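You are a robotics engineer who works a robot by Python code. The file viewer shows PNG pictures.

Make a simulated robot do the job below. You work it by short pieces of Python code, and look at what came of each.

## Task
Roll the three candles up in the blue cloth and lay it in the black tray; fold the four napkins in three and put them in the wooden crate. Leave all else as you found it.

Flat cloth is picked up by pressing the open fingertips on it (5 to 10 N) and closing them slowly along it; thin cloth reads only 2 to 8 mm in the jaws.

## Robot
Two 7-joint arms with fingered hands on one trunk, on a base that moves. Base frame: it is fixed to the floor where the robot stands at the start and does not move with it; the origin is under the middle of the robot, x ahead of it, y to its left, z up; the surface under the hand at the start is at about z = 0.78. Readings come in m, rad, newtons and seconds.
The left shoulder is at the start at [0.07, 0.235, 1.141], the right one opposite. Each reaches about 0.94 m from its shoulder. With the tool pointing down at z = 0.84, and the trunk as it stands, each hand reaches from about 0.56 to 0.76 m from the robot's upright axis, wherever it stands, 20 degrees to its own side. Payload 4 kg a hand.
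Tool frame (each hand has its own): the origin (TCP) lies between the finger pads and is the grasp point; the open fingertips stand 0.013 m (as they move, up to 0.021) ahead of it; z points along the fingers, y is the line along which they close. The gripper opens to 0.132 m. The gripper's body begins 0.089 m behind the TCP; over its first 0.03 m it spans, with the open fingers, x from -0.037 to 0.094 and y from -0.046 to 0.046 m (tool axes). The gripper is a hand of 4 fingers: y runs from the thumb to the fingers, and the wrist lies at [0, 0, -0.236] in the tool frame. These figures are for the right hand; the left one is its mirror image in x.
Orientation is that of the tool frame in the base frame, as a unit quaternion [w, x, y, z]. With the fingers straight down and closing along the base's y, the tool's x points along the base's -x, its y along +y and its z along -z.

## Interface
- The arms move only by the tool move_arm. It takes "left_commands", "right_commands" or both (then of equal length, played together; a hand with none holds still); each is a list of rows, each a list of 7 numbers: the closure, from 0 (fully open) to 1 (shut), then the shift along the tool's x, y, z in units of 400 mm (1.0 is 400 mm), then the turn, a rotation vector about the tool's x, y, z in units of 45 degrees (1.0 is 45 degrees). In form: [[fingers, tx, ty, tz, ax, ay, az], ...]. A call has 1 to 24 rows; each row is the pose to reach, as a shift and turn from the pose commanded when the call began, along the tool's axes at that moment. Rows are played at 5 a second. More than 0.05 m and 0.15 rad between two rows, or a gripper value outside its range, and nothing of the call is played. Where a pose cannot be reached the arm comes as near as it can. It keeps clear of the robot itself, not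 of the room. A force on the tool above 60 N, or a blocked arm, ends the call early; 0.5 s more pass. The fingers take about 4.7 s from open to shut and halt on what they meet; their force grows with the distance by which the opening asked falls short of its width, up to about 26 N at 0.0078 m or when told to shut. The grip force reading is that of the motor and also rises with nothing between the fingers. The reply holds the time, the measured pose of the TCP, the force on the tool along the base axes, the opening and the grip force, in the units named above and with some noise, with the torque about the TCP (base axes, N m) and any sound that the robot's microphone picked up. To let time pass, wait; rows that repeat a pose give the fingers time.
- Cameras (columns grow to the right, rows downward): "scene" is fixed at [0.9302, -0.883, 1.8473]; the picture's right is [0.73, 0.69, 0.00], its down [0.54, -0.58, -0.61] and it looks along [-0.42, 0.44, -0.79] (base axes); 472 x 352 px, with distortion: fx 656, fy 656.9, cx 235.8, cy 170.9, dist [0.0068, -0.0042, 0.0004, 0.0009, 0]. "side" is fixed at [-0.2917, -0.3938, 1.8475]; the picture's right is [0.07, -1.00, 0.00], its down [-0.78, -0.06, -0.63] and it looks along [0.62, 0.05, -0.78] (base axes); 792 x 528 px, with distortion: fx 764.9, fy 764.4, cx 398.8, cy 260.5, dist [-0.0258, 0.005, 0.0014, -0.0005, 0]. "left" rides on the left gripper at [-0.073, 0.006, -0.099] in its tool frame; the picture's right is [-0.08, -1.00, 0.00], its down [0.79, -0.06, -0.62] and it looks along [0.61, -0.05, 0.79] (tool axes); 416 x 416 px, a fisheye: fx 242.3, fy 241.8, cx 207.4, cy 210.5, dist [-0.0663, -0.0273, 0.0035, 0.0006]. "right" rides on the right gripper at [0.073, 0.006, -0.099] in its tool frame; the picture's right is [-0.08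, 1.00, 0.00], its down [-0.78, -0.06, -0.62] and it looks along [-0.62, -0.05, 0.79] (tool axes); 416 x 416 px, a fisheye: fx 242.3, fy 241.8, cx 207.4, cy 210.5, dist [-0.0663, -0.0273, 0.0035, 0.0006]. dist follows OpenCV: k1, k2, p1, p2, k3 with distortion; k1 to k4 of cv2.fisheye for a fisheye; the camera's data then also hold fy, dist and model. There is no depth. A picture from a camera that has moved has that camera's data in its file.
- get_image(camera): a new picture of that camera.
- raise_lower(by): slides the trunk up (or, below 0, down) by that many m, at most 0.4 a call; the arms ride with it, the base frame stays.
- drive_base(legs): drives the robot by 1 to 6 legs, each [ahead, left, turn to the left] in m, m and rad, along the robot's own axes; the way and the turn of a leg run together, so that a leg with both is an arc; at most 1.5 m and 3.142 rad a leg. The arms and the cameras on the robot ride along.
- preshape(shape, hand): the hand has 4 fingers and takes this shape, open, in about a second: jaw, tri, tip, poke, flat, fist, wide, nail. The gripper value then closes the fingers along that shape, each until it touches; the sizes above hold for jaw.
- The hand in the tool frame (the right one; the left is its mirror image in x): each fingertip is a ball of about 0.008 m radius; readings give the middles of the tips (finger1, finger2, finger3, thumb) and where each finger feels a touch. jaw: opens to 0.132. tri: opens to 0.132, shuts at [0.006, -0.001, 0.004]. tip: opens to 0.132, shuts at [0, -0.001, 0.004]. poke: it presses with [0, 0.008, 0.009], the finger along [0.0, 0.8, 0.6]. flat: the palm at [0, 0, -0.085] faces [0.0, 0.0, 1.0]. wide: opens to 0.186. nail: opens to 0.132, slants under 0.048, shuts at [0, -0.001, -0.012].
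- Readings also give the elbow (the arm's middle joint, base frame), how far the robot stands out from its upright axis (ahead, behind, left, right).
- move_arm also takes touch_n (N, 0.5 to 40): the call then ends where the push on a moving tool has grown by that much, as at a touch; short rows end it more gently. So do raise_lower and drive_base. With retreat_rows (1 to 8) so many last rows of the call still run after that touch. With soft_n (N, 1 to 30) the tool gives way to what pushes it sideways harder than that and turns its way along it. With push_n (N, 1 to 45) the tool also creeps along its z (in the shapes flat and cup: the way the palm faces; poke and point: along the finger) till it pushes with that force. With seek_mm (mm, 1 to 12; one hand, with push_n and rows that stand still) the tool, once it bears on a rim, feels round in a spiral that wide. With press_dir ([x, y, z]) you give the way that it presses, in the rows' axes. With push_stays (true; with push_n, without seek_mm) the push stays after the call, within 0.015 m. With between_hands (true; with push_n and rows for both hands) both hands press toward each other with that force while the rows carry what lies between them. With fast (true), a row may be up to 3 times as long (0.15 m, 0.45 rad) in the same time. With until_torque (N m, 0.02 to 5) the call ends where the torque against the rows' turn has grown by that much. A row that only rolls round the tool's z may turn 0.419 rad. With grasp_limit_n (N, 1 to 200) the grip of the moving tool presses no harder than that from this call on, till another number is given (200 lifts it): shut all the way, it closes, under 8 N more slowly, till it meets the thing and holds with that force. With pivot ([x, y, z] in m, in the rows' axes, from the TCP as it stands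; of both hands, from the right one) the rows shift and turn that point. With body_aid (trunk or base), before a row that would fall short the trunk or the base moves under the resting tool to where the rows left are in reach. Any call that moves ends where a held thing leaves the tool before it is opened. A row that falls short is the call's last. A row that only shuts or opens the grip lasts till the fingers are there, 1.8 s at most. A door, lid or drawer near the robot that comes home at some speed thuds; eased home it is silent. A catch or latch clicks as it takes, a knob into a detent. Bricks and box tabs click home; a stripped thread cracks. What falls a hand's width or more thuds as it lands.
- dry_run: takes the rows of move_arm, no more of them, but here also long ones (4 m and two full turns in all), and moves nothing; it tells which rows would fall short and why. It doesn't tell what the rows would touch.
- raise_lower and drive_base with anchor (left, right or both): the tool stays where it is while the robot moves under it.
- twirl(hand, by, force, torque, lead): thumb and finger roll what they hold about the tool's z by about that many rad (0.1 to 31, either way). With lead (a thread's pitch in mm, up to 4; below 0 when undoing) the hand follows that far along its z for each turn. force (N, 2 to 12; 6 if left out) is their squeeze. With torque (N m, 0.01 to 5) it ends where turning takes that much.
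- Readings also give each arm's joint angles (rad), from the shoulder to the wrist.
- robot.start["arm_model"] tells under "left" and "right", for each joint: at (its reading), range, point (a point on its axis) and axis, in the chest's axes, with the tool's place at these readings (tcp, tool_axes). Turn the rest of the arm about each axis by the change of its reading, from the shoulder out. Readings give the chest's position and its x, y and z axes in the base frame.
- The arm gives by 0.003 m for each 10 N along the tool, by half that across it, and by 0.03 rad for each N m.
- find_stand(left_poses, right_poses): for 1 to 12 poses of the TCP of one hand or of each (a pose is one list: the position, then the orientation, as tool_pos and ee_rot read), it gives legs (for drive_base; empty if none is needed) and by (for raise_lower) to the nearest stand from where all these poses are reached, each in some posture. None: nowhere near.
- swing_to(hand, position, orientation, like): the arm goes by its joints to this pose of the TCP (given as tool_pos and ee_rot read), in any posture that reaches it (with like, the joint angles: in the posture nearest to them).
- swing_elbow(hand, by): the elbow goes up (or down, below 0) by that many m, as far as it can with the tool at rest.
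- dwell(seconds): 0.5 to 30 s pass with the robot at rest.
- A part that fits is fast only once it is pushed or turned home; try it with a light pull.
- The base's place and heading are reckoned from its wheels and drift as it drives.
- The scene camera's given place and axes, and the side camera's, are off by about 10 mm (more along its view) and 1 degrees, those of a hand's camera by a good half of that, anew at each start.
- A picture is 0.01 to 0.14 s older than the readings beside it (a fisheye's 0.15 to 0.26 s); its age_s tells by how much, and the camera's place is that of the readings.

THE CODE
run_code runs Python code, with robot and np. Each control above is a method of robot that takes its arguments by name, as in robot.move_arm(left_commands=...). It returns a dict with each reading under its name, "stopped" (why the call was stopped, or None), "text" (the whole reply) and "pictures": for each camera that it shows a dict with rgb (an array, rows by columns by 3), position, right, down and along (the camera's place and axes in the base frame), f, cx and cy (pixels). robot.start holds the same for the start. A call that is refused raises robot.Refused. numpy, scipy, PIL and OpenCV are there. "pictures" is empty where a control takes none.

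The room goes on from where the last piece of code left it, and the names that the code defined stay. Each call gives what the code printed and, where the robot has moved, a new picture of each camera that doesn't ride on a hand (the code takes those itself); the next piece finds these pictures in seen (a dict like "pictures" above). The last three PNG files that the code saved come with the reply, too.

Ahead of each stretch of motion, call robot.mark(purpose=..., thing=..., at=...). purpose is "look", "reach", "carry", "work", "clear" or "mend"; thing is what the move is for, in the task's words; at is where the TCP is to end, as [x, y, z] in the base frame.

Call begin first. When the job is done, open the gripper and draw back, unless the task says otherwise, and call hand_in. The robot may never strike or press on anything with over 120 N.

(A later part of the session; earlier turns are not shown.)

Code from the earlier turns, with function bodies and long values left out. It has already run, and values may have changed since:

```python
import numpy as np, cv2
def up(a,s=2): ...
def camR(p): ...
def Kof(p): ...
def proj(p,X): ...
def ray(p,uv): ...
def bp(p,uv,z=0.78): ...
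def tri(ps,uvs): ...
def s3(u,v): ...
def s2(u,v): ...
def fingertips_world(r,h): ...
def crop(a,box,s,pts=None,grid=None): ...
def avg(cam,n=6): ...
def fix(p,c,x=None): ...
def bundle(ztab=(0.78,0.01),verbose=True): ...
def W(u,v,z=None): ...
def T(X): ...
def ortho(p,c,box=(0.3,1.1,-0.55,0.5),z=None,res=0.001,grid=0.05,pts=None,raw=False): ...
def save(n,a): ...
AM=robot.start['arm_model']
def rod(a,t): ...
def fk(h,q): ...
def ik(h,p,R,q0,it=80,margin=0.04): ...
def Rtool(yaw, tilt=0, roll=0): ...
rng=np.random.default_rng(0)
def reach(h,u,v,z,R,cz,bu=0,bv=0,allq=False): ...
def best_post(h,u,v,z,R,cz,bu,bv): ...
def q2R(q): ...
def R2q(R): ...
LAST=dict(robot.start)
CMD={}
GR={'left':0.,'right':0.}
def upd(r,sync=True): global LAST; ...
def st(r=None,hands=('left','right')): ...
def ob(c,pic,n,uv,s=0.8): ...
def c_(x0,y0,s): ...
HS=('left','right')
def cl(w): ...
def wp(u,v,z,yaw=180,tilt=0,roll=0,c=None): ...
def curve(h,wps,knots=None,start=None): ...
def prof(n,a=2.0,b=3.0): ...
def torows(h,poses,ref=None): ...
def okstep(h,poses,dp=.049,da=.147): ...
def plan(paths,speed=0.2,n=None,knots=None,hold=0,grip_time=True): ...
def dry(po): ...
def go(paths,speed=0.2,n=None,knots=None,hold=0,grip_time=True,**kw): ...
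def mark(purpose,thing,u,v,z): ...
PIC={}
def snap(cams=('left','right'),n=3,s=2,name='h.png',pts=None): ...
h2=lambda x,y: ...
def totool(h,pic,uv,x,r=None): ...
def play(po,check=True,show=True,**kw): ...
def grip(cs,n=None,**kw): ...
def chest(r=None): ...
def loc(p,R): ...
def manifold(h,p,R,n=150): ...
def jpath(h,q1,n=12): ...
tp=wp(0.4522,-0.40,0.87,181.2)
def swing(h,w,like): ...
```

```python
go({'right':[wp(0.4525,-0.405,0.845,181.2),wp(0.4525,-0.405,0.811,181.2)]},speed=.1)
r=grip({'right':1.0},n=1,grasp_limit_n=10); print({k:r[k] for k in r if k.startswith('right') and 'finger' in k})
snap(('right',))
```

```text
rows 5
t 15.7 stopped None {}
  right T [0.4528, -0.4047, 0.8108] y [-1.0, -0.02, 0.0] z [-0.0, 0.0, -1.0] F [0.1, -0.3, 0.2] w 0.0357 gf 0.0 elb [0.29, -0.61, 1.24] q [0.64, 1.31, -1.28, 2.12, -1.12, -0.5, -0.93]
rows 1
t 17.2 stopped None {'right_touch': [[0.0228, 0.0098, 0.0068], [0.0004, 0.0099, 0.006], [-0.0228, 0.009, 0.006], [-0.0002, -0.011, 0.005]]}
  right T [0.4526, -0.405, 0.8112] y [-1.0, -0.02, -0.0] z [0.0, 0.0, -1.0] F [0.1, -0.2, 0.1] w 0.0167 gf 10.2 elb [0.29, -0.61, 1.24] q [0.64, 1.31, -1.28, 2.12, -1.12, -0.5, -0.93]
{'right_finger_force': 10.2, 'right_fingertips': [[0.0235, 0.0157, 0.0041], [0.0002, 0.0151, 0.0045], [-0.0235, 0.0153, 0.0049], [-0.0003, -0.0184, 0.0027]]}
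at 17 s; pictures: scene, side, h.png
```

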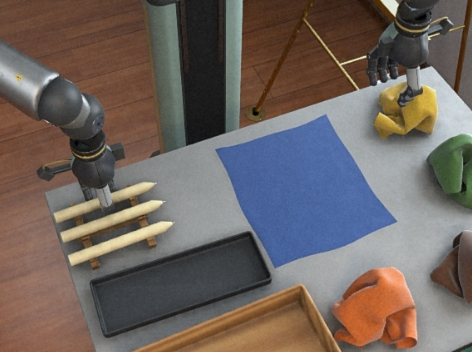

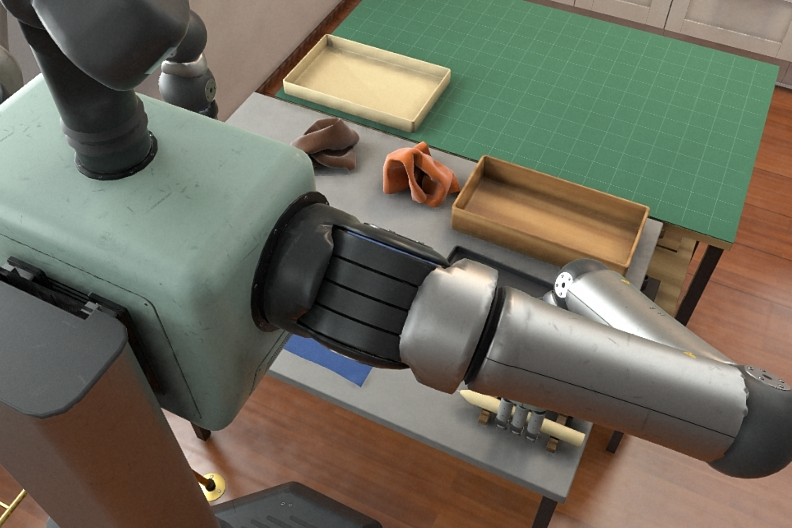

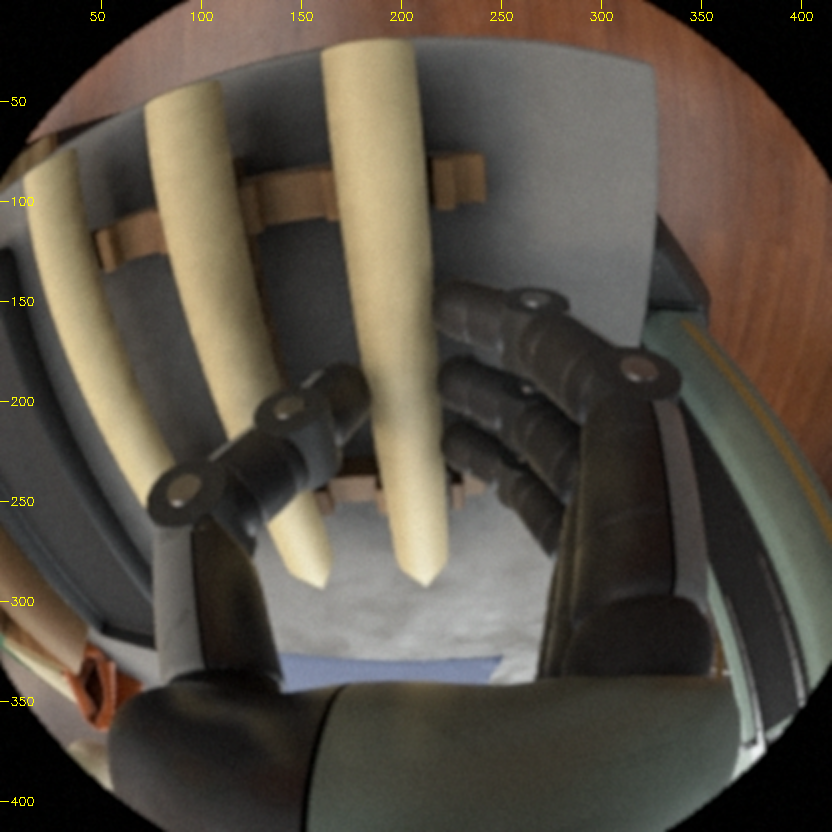

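```python
mark('carry','candles',0.505,-0.029,0.80)
go({'right':[wp(0.454,-0.40,0.845,181),wp(0.47,-0.25,0.87,180.5),wp(0.503,-0.045,0.835),wp(0.505,-0.029,0.809)]},speed=.2,hold=2)
r=go({'right':[wp(0.505,-0.029,0.794)]},n=6,touch_n=1.5)
snap()
```

```text
rows 15
t 20.9 stopped None {'right_touch': [[0.0237, 0.0091, 0.0058], [-0.0003, 0.0088, 0.0057], [-0.0224, 0.01, 0.0061], [0.0001, -0.0113, 0.0049]]}
  right T [0.5054, -0.029, 0.8092] y [-1.0, -0.0, 0.0] z [-0.0, -0.0, -1.0] F [0.2, 0.1, -0.8] w 0.0167 gf 9.6 elb [0.55, -0.29, 1.24] q [1.34, 0.08, -2.0, 1.74, -1.16, -0.3, 0.07]
  >> ["stopped in row 6 (right hand): the force on the tool changed by as much as was asked; the commanded pose now lies on the row's line, as far along as the tool got"]
rows 6
t 22.5 stopped stopped in row 6 (right hand): the force on the tool changed by as much as was asked; the commanded pose now lies on the row's line, as far along as the tool got {'right_touch': [[0.0228, 0.0103, 0.0064], [-0.0004, 0.0093, 0.0065], [-0.0226, 0.0096, 0.0065], [-0.0007, -0.0109, 0.0052]]}
  right T [0.5056, -0.0283, 0.7989] y [-1.0, -0.0, 0.0] z [-0.0, 0.0, -1.0] F [-0.1, -0.3, 0.6] w 0.017 gf 9.7 elb [0.55, -0.28, 1.23] q [1.32, 0.08, -2.01, 1.71, -1.15, -0.31, 0.05]
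at 23 s; pictures: scene, side, h.png
```

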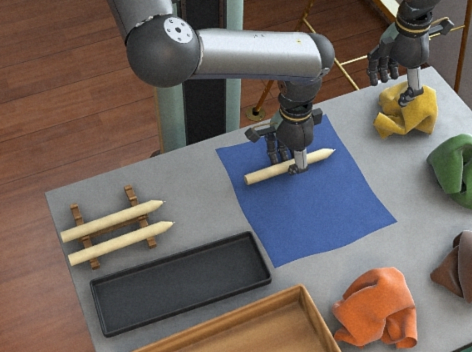

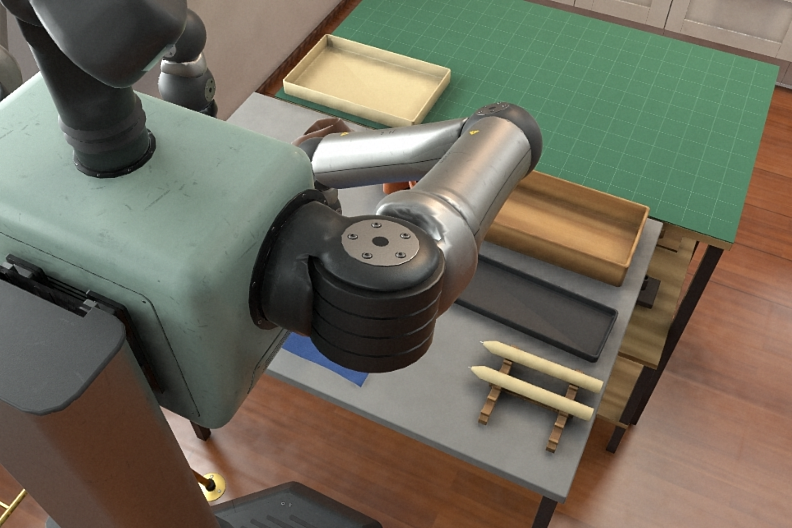

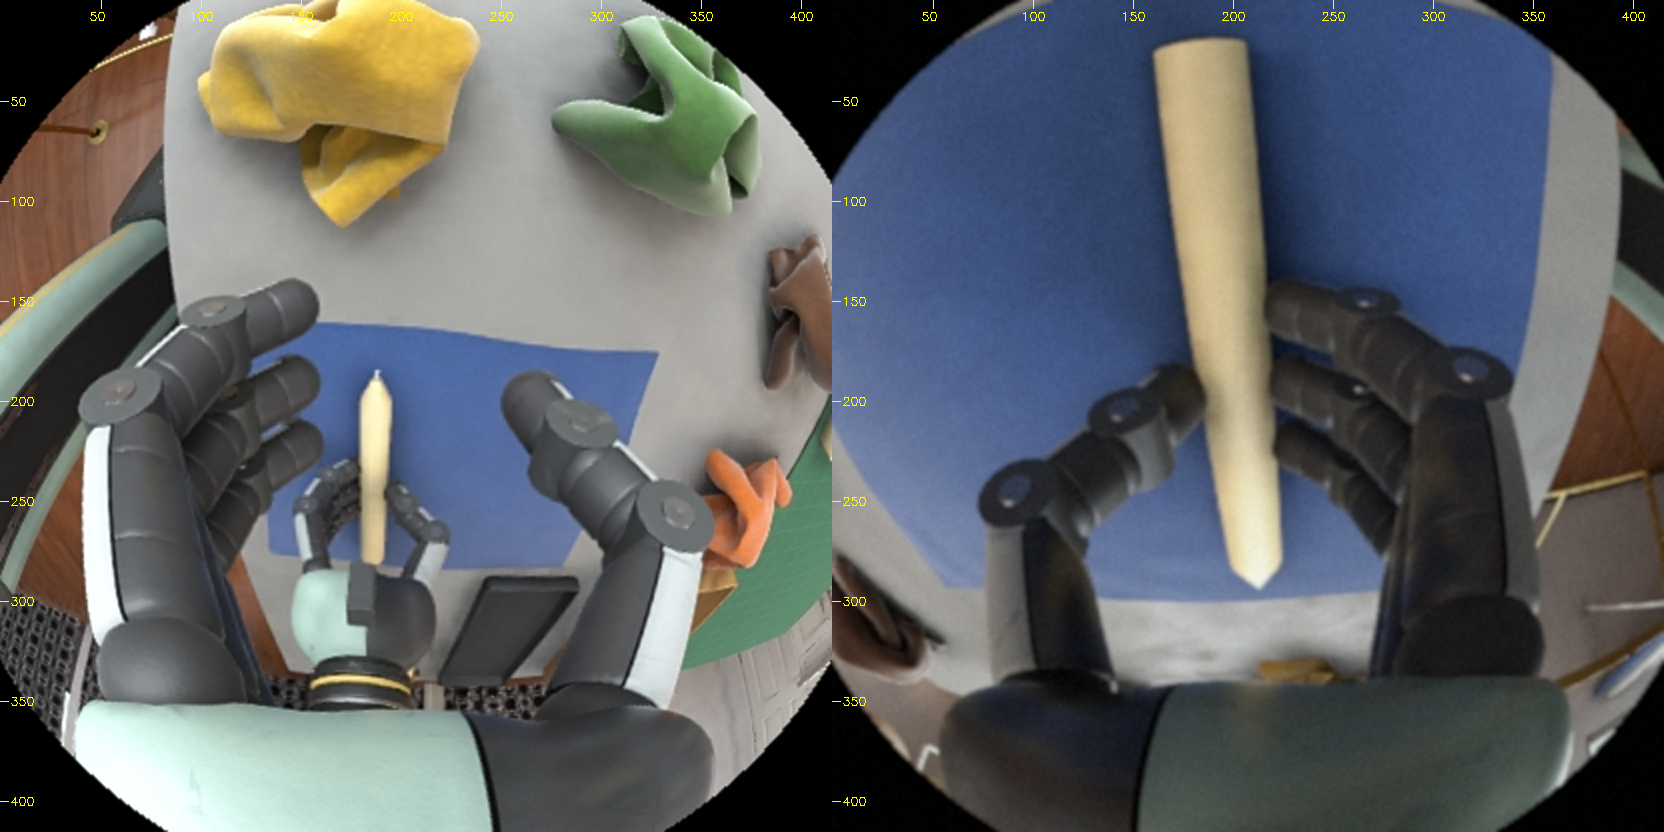

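```python
mark('clear','candles',0.505,-0.029,0.84)
GR['right']=cl(.02); grip({'right':cl(.036)},n=1,show=False)
mark('reach','candles',0.5025,-0.405,0.811)
go({'right':[wp(0.505,-0.033,0.835),wp(0.504,-0.2,0.865,180.5),wp(0.5025,-0.395,0.85,181.2),wp(0.5025,-0.405,0.811,181.2)]},speed=.2)
snap(n=2)
save('a.png',np.hstack([ortho(PIC['right'],'right',box=(0.42,0.6,-0.52,-0.28),z=0.8037,res=.0004,grid=.02),ortho(PIC['left'],'left',box=(0.42,0.6,-0.16,0.12),z=0.792,res=.0004,grid=.02)]))
```

```text
rows 14
t 27.9 stopped None {}
  right T [0.5012, -0.4055, 0.8118] y [-1.0, -0.02, -0.01] z [0.01, -0.0, -1.0] F [0.2, -0.1, -0.2] w 0.035 gf 0.0 elb [0.37, -0.6, 1.29] q [1.41, 1.18, -2.13, 2.02, -0.94, -0.35, -0.85]
at 28 s; pictures: scene, side, h.png, a.png
```

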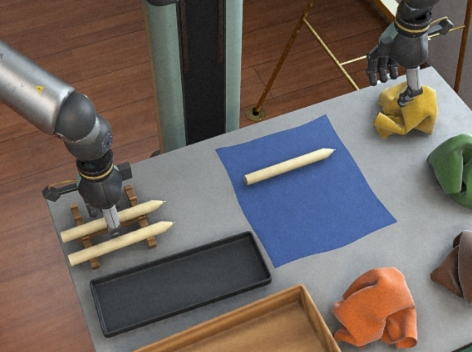

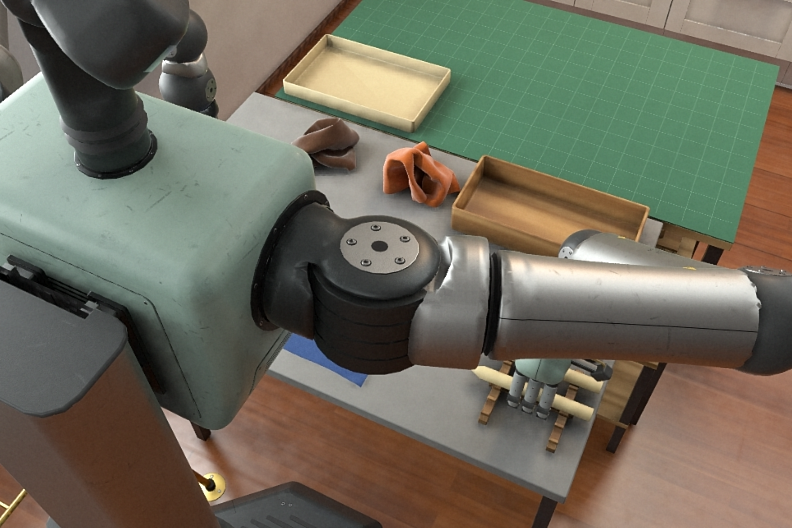

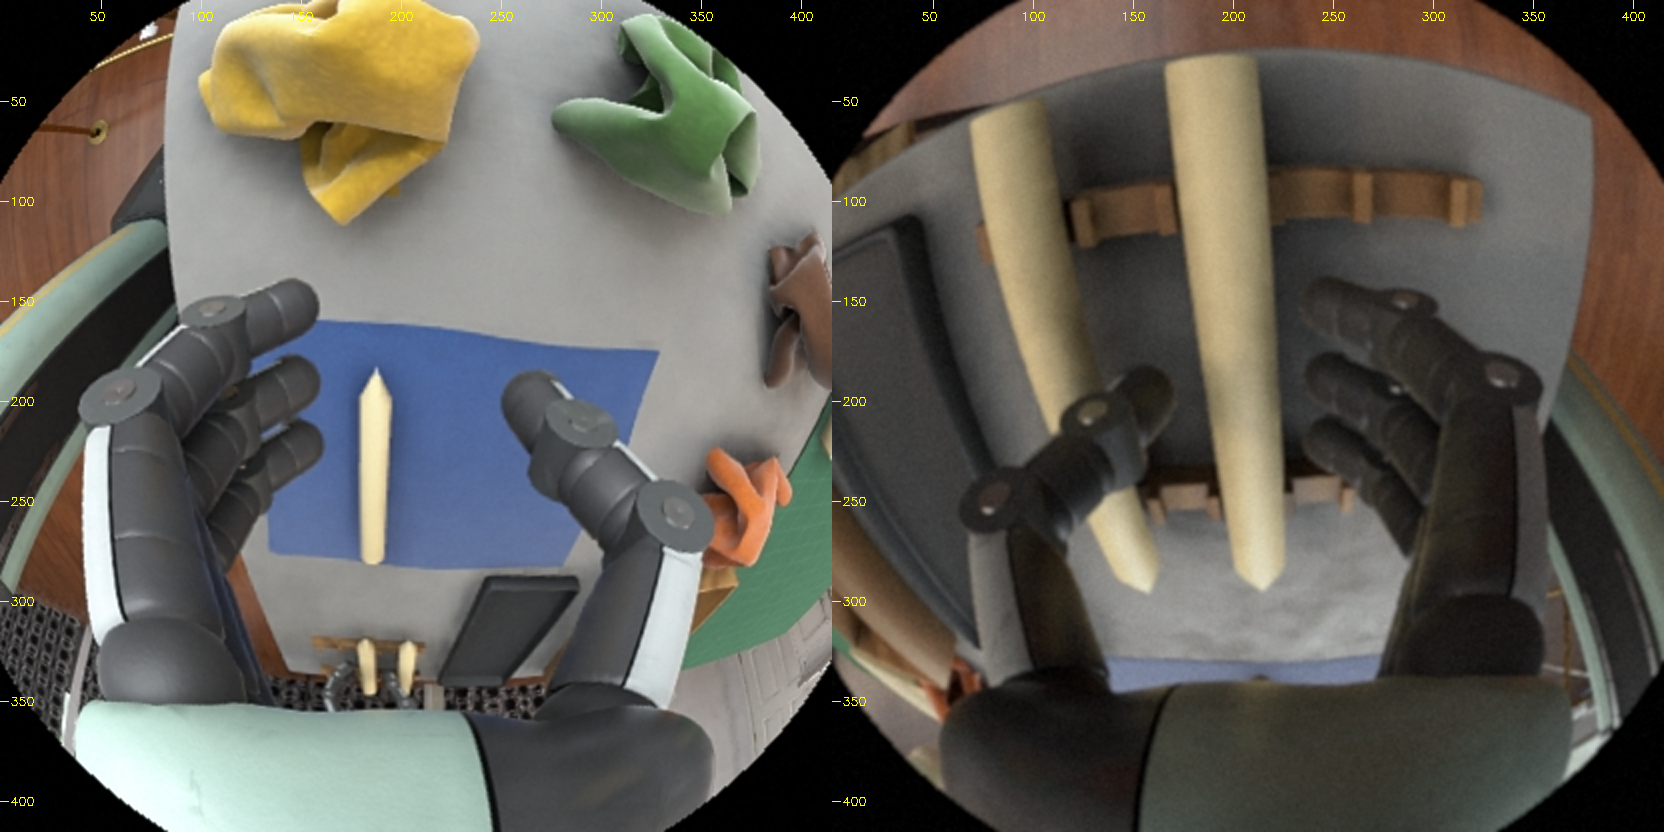

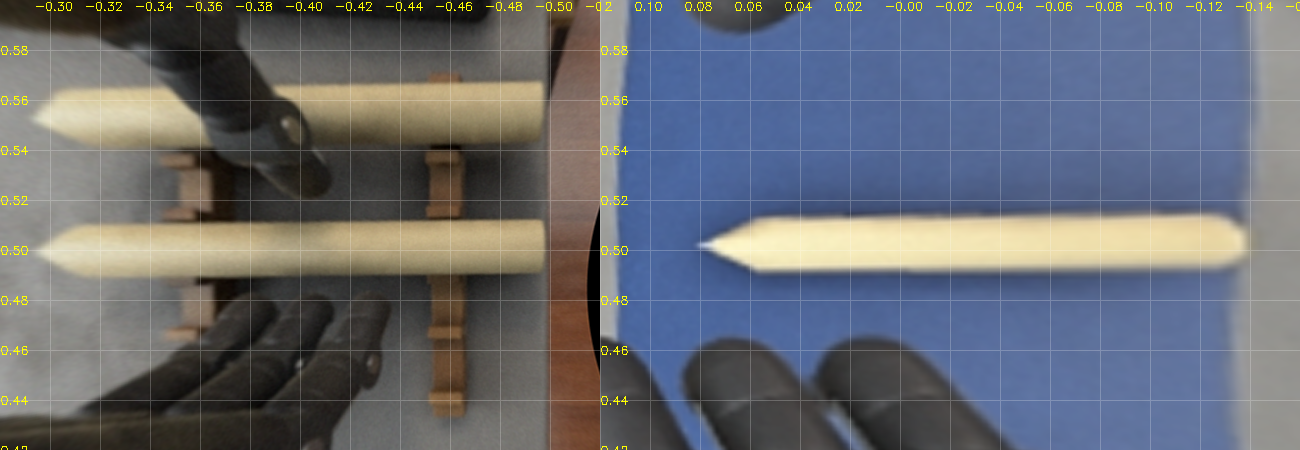

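```python
grip({'right':1.0},n=1,grasp_limit_n=10)
mark('carry','candles',0.549,-0.029,0.799)
go({'right':[wp(0.504,-0.40,0.845,181),wp(0.52,-0.25,0.87,180.5),wp(0.548,-0.045,0.842),wp(0.549,-0.029,0.806)]},speed=.2,show=False)
r=go({'right':[wp(0.549,-0.029,0.7965)]},n=4,touch_n=1.3)
snap(n=2)
```

```text
rows 1
t 29.6 stopped None {'right_touch': [[0.0225, 0.0083, 0.0067], [0.0001, 0.0077, 0.006], [-0.0235, 0.0076, 0.0057], [0.0, -0.0121, 0.005]]}
  right T [0.5014, -0.4057, 0.8115] y [-1.0, -0.02, -0.01] z [0.01, -0.0, -1.0] F [0.3, 0.0, 0.0] w 0.0158 gf 9.9 elb [0.37, -0.6, 1.29] q [1.41, 1.18, -2.13, 2.02, -0.94, -0.35, -0.85]
  >> ["stopped in row 4 (right hand): the force on the tool changed by as much as was asked; the commanded pose now lies on the row's line, as far along as the tool got"]
rows 4
t 34.6 stopped stopped in row 4 (right hand): the force on the tool changed by as much as was asked; the commanded pose now lies on the row's line, as far along as the tool got {'right_touch': [[0.0227, 0.0074, 0.0067], [0.0002, 0.0077, 0.0056], [-0.0227, 0.0081, 0.0063], [-0.001, -0.0121, 0.0049]]}
  right T [0.5493, -0.0297, 0.7995] y [-1.0, -0.0, -0.0] z [0.0, 0.0, -1.0] F [0.3, 0.0, 0.0] w 0.0158 gf 9.9 elb [0.55, -0.29, 1.23] q [1.3, 0.1, -1.95, 1.6, -1.17, -0.28, -0.08]
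at 35 s; pictures: scene, side, h.png
```

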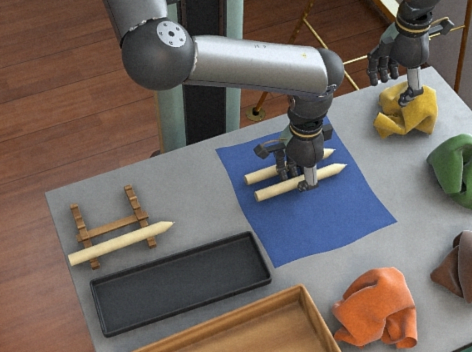

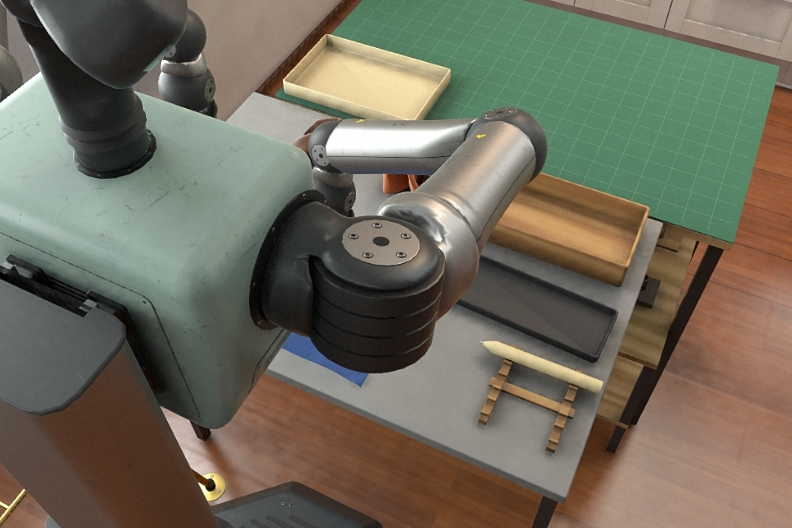

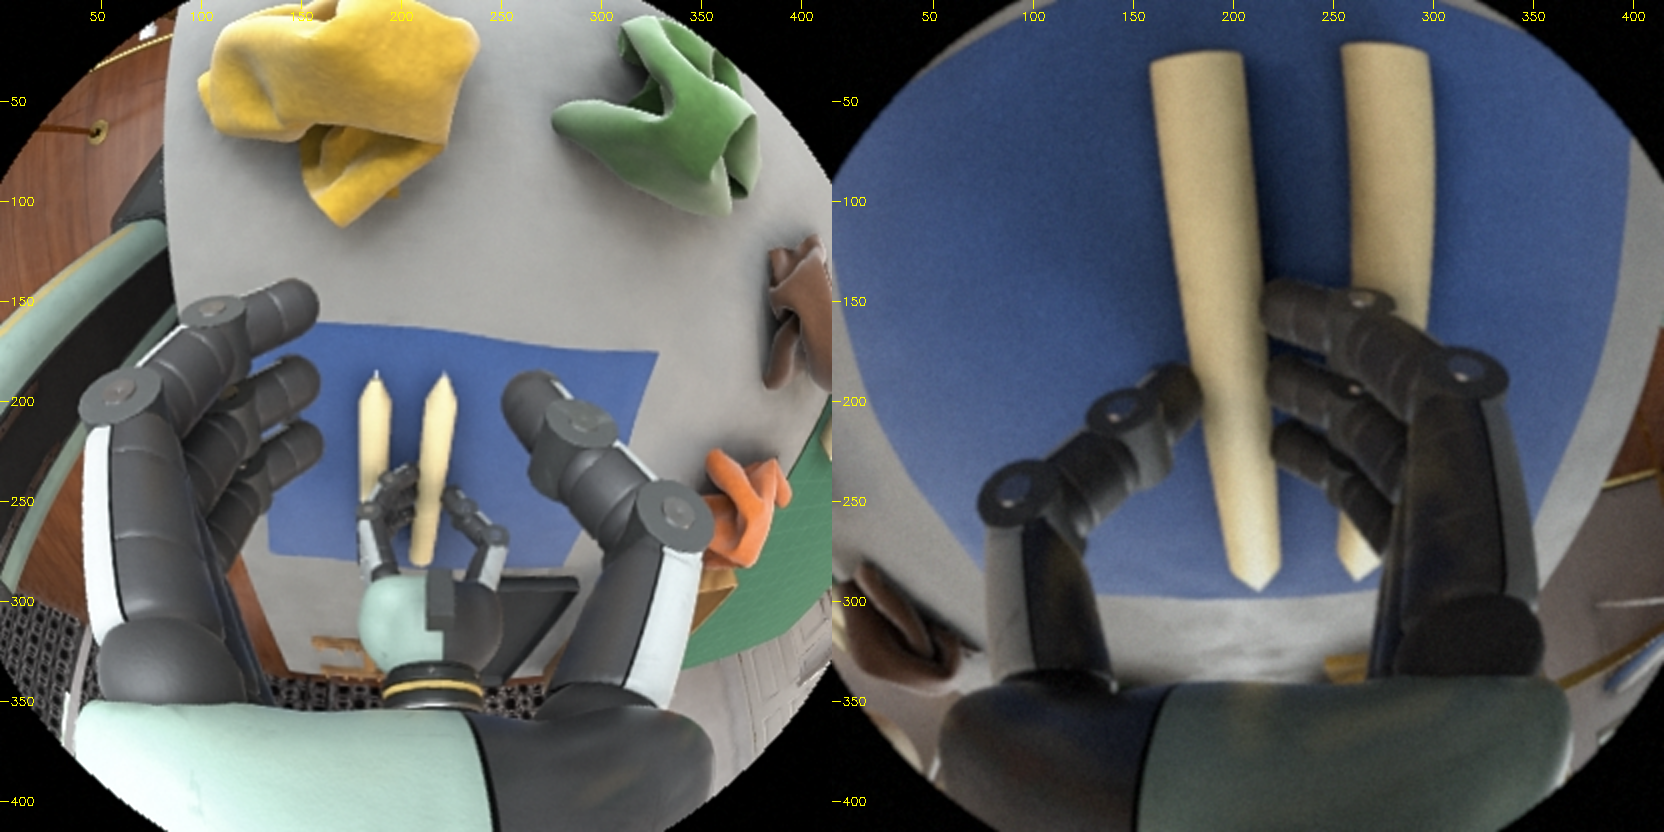

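```python
mark('work','candles',0.5155,-0.029,0.7995)
GR['right']=cl(.018); grip({'right':cl(.027)},n=1,show=False)
go({'right':[wp(0.549,-0.029,0.822,c=cl(.036)),wp(0.538,-0.029,0.829,c=cl(.058)),wp(0.5275,-0.029,0.820,c=cl(.078)),wp(0.5275,-0.029,0.7995,c=cl(.078))]},n=11,knots=[.25,.5,.8,1])
go({'right':[wp(0.5235,-0.029,0.7995,c=cl(.060)),wp(0.5155,-0.029,0.7995,c=cl(.039))]},n=12,hold=2,grasp_limit_n=8)
snap(n=2)
save('a.png',np.hstack([ortho(PIC['right'],'right',box=(0.44,0.6,-0.16,0.12),z=0.792,res=.0004,grid=.02),ortho(PIC['left'],'left',box=(0.44,0.6,-0.16,0.12),z=0.792,res=.0004,grid=.02)]))
```

```text
rows 11
t 38.7 stopped None {}
  right T [0.5264, -0.029, 0.799] y [-1.0, 0.0, 0.0] z [-0.0, -0.01, -1.0] F [-0.1, 0.1, 0.1] w 0.0769 gf 0.0 elb [0.54, -0.29, 1.22] q [1.29, 0.1, -1.95, 1.65, -1.2, -0.32, -0.02]
rows 14
t 41.7 stopped None {'right_touch': [[0.0227, 0.0204, 0.0056], None, None, [-0.0001, -0.0209, 0.006]]}
  right T [0.5148, -0.0289, 0.7995] y [-1.0, 0.0, 0.0] z [-0.0, -0.01, -1.0] F [0.2, -0.1, 0.6] w 0.0391 gf 0.1 elb [0.54, -0.29, 1.22] q [1.28, 0.1, -1.95, 1.68, -1.2, -0.33, 0.01]
at 42 s; pictures: scene, side, h.png, a.png
```

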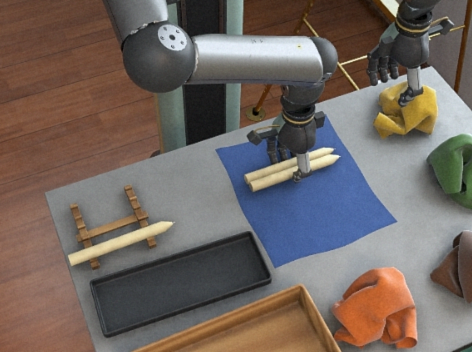

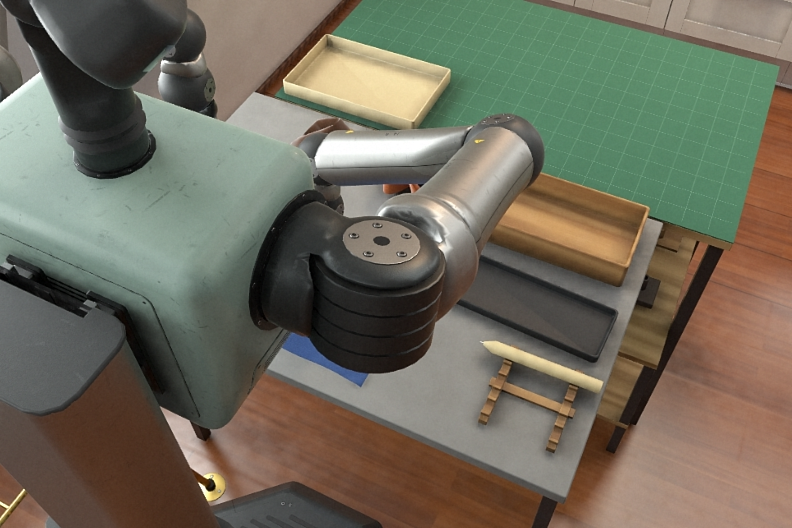

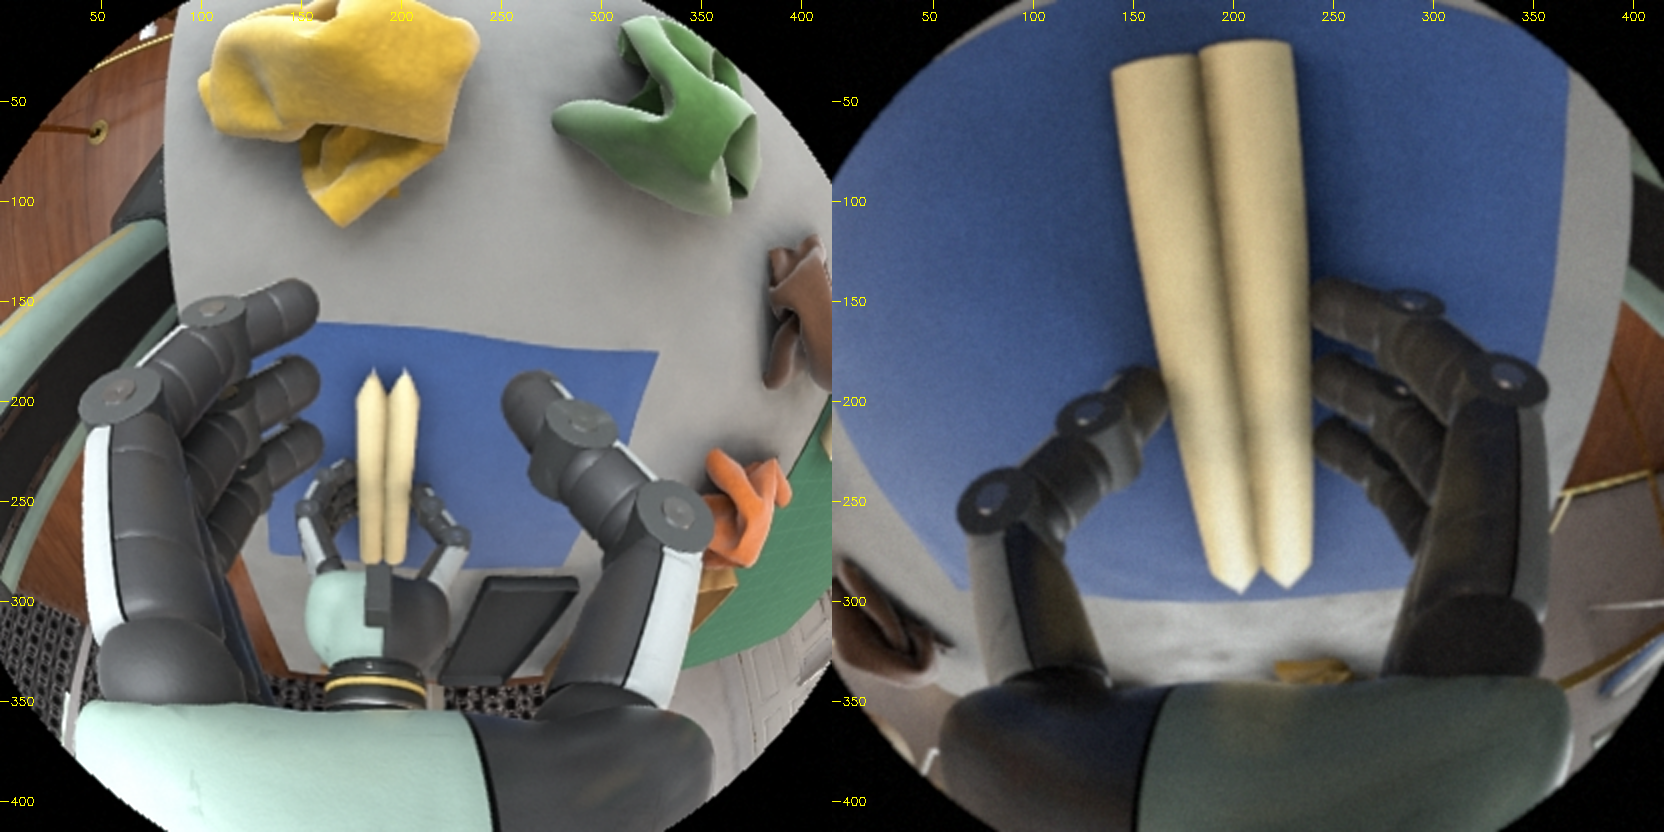

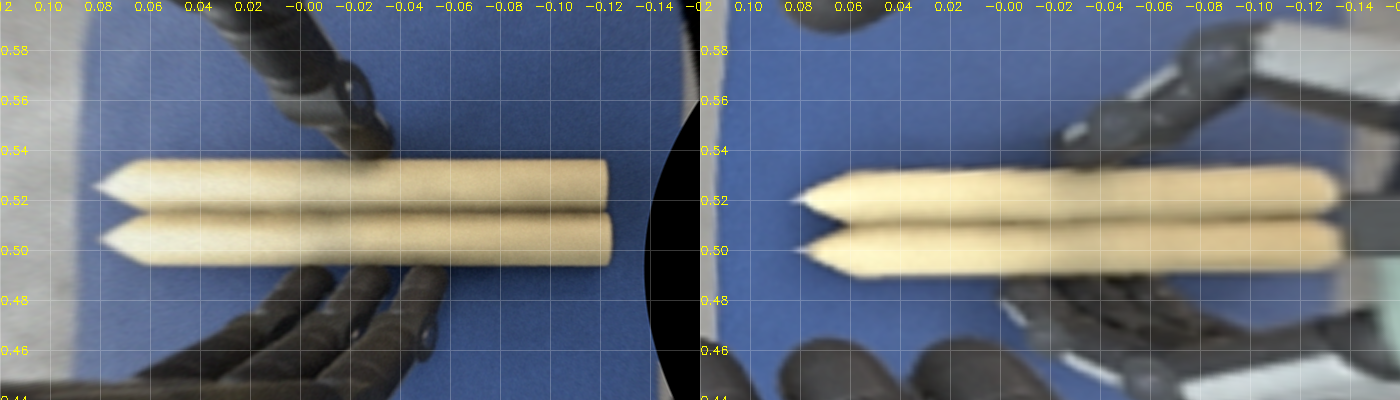

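```python
mark('clear','candles',0.515,-0.029,0.84)
grip({'right':cl(.048)},n=1,show=False)
mark('reach','candles',0.554,-0.404,0.811)
go({'right':[wp(0.516,-0.033,0.835,c=cl(.048)),wp(0.535,-0.2,0.865,180.5),wp(0.554,-0.394,0.85,181.2,c=cl(.036)),wp(0.554,-0.404,0.811,181.2)]},speed=.2,show=False)
grip({'right':1.0},n=1,grasp_limit_n=10)
mark('carry','candles',0.513,-0.029,0.8174)
go({'right':[wp(0.553,-0.399,0.845,181),wp(0.54,-0.25,0.875,180.5),wp(0.514,-0.045,0.855),wp(0.5135,-0.029,0.827)]},speed=.2)
snap(n=2)
save('a.png',np.hstack([ortho(PIC['right'],'right',box=(0.44,0.6,-0.16,0.12),z=0.792,res=.0004,grid=.02),ortho(PIC['left'],'left',box=(0.44,0.6,-0.16,0.12),z=0.792,res=.0004,grid=.02)]))
```

```text
rows 1
t 48.2 stopped None {'right_touch': [[0.0228, 0.0083, 0.0067], [0.001, 0.0078, 0.0075], [-0.0229, 0.0079, 0.0078], [0.001, -0.0124, 0.0053]]}
  right T [0.5523, -0.4039, 0.8124] y [-1.0, -0.02, -0.0] z [0.0, -0.0, -1.0] F [-0.1, -0.2, -0.3] w 0.0164 gf 10.0 elb [0.4, -0.58, 1.29] q [1.48, 1.07, -2.15, 1.88, -0.94, -0.24, -0.83]
rows 13
t 51.3 stopped None {'right_touch': [[0.0226, 0.0082, 0.0075], [-0.0003, 0.0082, 0.0073], [-0.023, 0.0089, 0.0067], [-0.0002, -0.0119, 0.0051]]}
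  right T [0.5124, -0.0275, 0.827] y [-1.0, 0.0, 0.0] z [-0.0, -0.0, -1.0] F [0.1, -0.4, -0.6] w 0.0164 gf 10.2 elb [0.55, -0.29, 1.25] q [1.37, 0.08, -1.98, 1.76, -1.19, -0.27, 0.1]
at 51 s; pictures: scene, side, h.png, a.png
```

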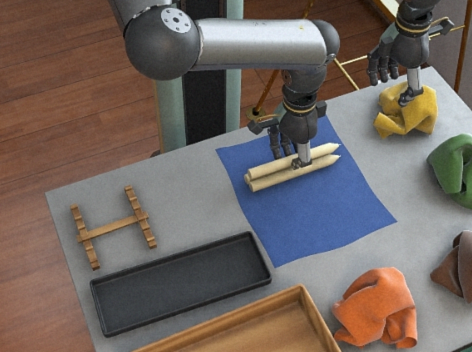

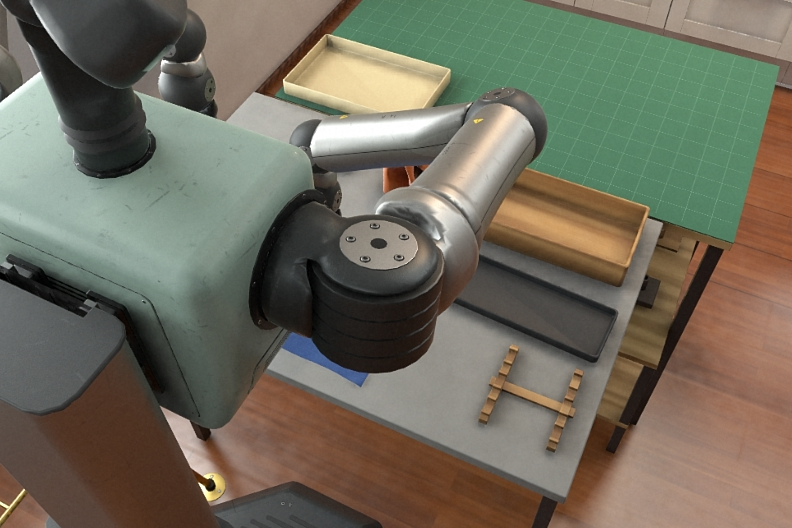

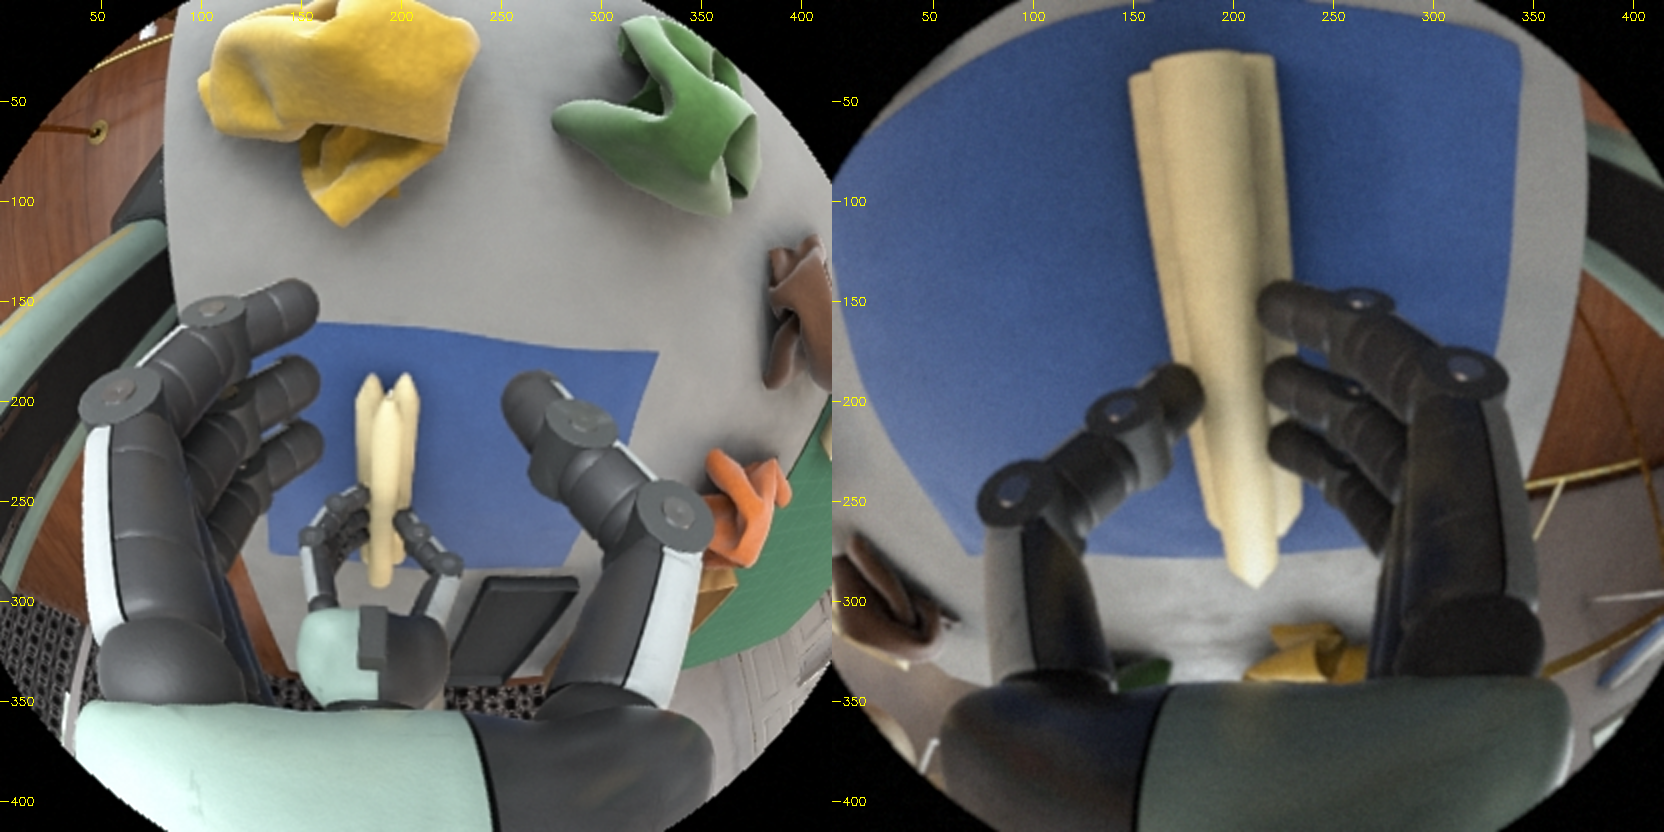

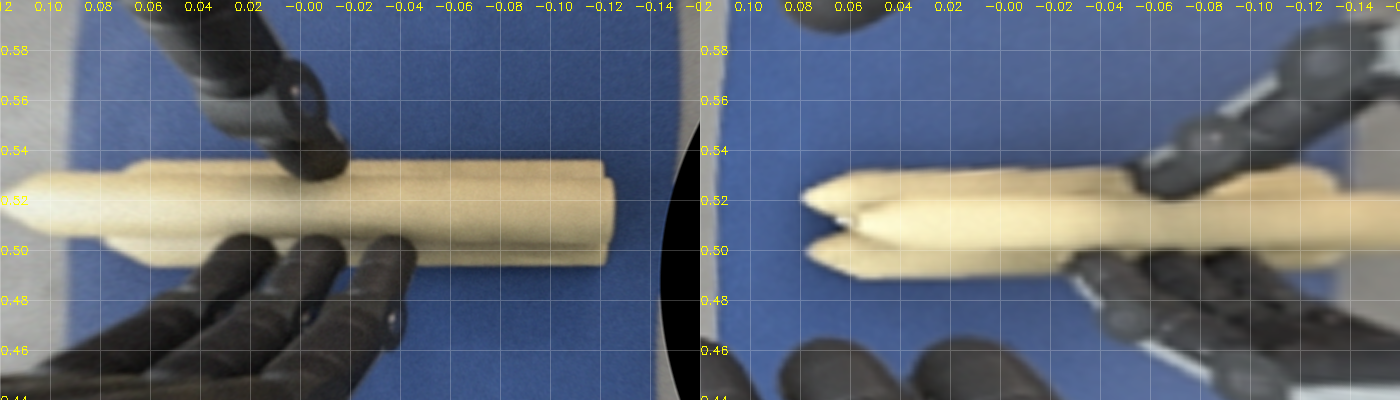

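```python
r=go({'right':[wp(0.5135,-0.029,0.8155)]},n=7,touch_n=1.6)
snap(n=2)
save('a.png',np.hstack([ortho(PIC['right'],'right',box=(0.44,0.6,-0.16,0.12),z=0.792,res=.0004,grid=.02),ortho(PIC['left'],'left',box=(0.44,0.6,-0.16,0.12),z=0.792,res=.0004,grid=.02)]))
```

```text
>> ["stopped in row 7 (right hand): the force on the tool changed by as much as was asked; the commanded pose now lies on the row's line, as far along as the tool got"]
rows 7
t 53.4 stopped stopped in row 7 (right hand): the force on the tool changed by as much as was asked; the commanded pose now lies on the row's line, as far along as the tool got {'right_touch': [[0.0231, 0.0082, 0.0066], [0.0011, 0.0076, 0.0068], [-0.023, 0.0088, 0.0089], [0.0003, -0.0119, 0.0053]]}
  right T [0.5126, -0.0271, 0.8159] y [-1.0, 0.0, 0.0] z [-0.0, 0.0, -1.0] F [-0.1, -0.5, 0.4] w 0.0164 gf 9.9 elb [0.55, -0.28, 1.24] q [1.35, 0.08, -1.99, 1.73, -1.17, -0.28, 0.08]
at 53 s; pictures: scene, side, h.png, a.png
```

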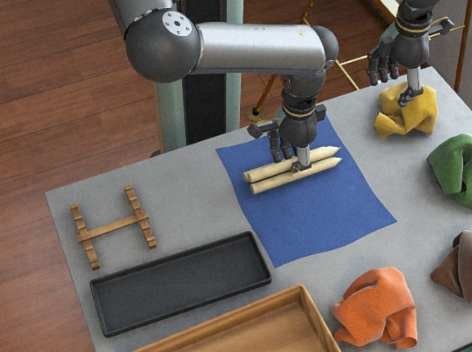

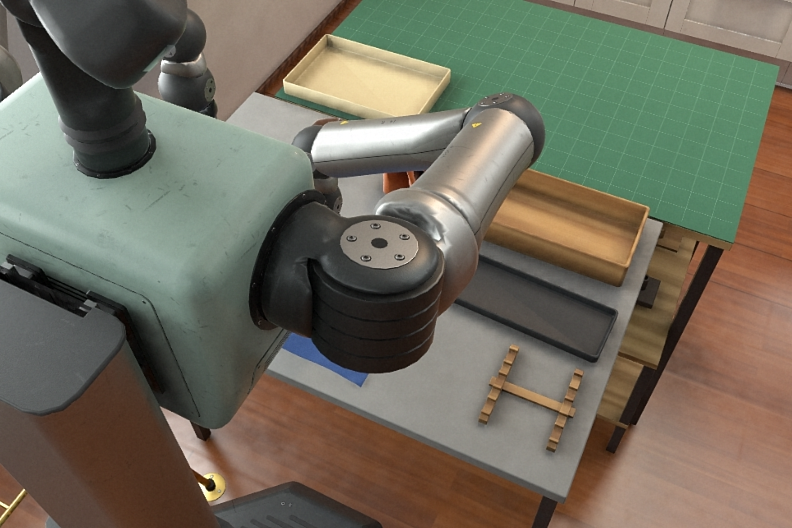

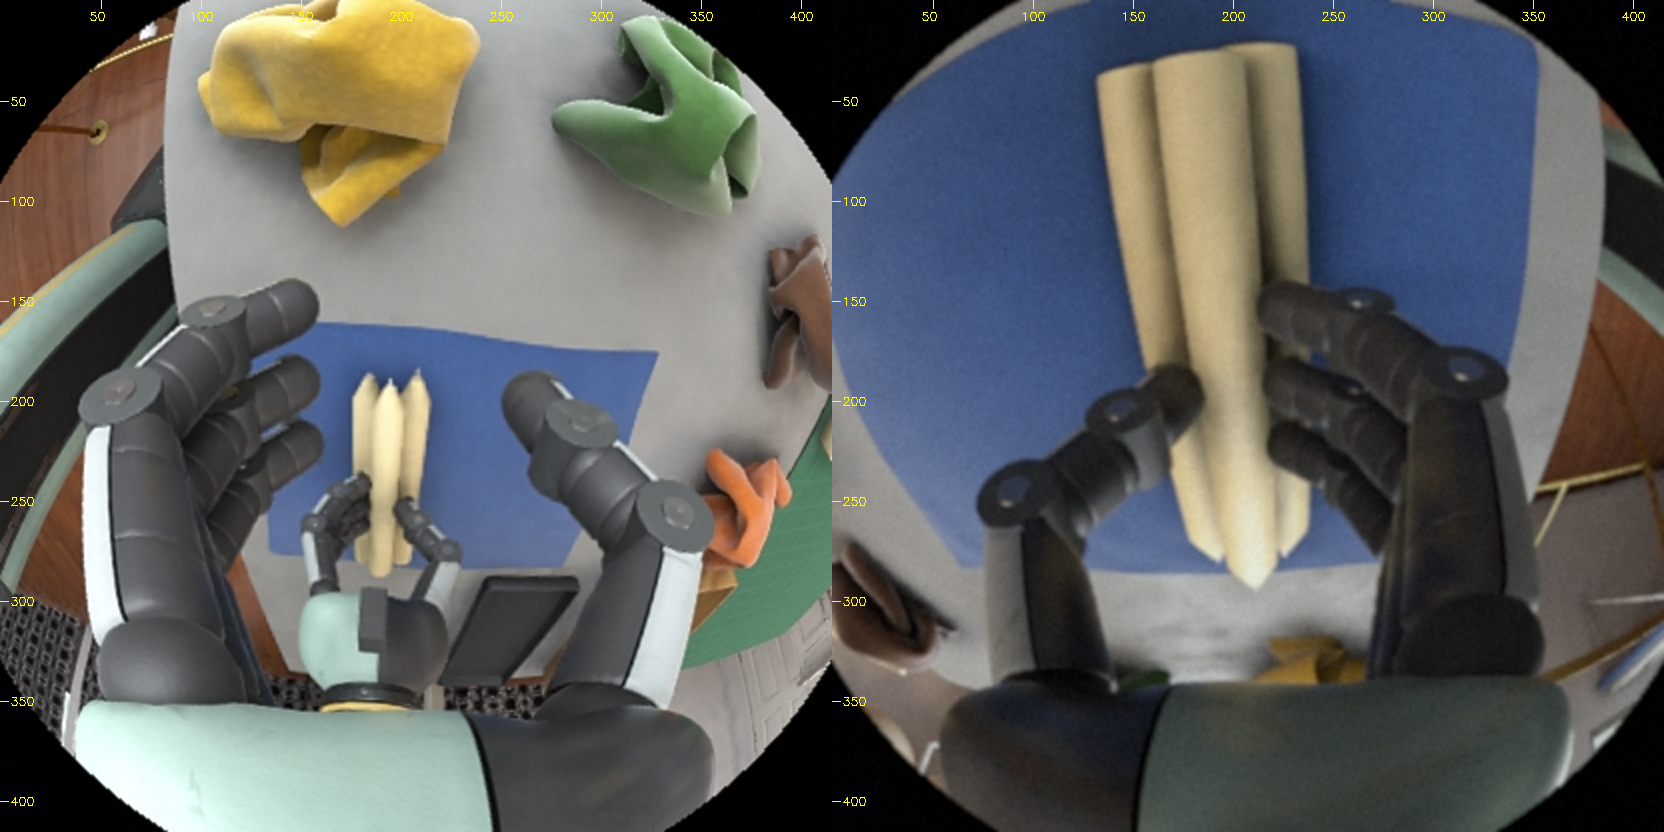

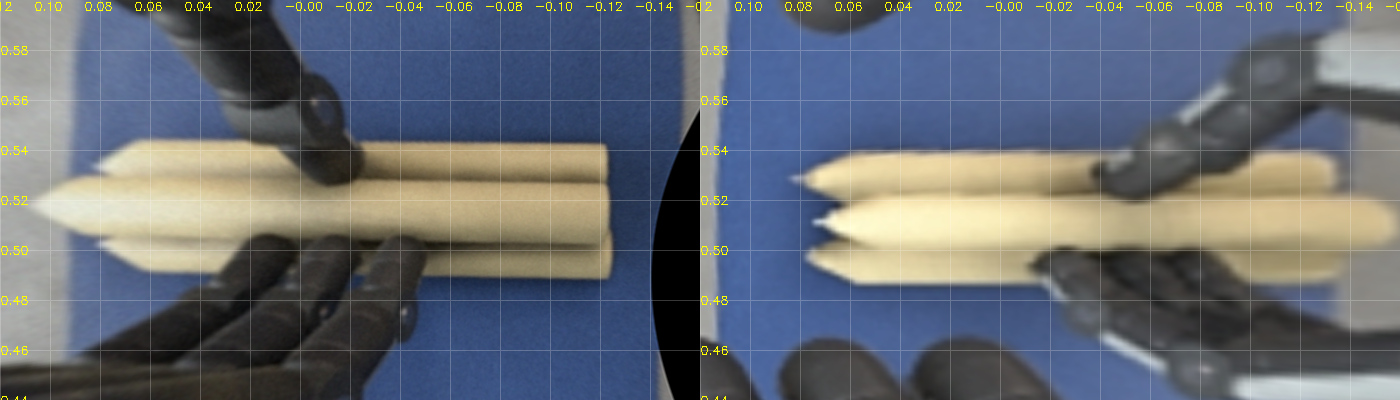

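```python
old=dict(CMD); r=upd(robot.dwell(seconds=1.5)); CMD.update(old); st(r,('right',)); print(r['right_contact_force'],r['right_moment'])
snap(n=2,name=None)
save('a.png',np.hstack([ortho(PIC['right'],'right',box=(0.44,0.6,-0.16,0.12),z=0.792,res=.0004,grid=.02),ortho(PIC['left'],'left',box=(0.44,0.6,-0.16,0.12),z=0.792,res=.0004,grid=.02)]))
```

```text
t 54.9 stopped None {'right_touch': [[0.0236, 0.0075, 0.0081], [0.0001, 0.0081, 0.007], [-0.0223, 0.0093, 0.0093], [-0.0011, -0.0116, 0.0057]]}
  right T [0.5126, -0.0271, 0.8159] y [-1.0, 0.0, 0.0] z [-0.0, 0.0, -1.0] F [-0.1, -0.5, 0.4] w 0.0164 gf 9.9 elb [0.55, -0.28, 1.24] q [1.35, 0.08, -1.99, 1.73, -1.17, -0.28, 0.08]
[-0.3, -0.4, 0.4] [0.04, -0.03, 0.01]
at 55 s; pictures: scene, side, a.png
```

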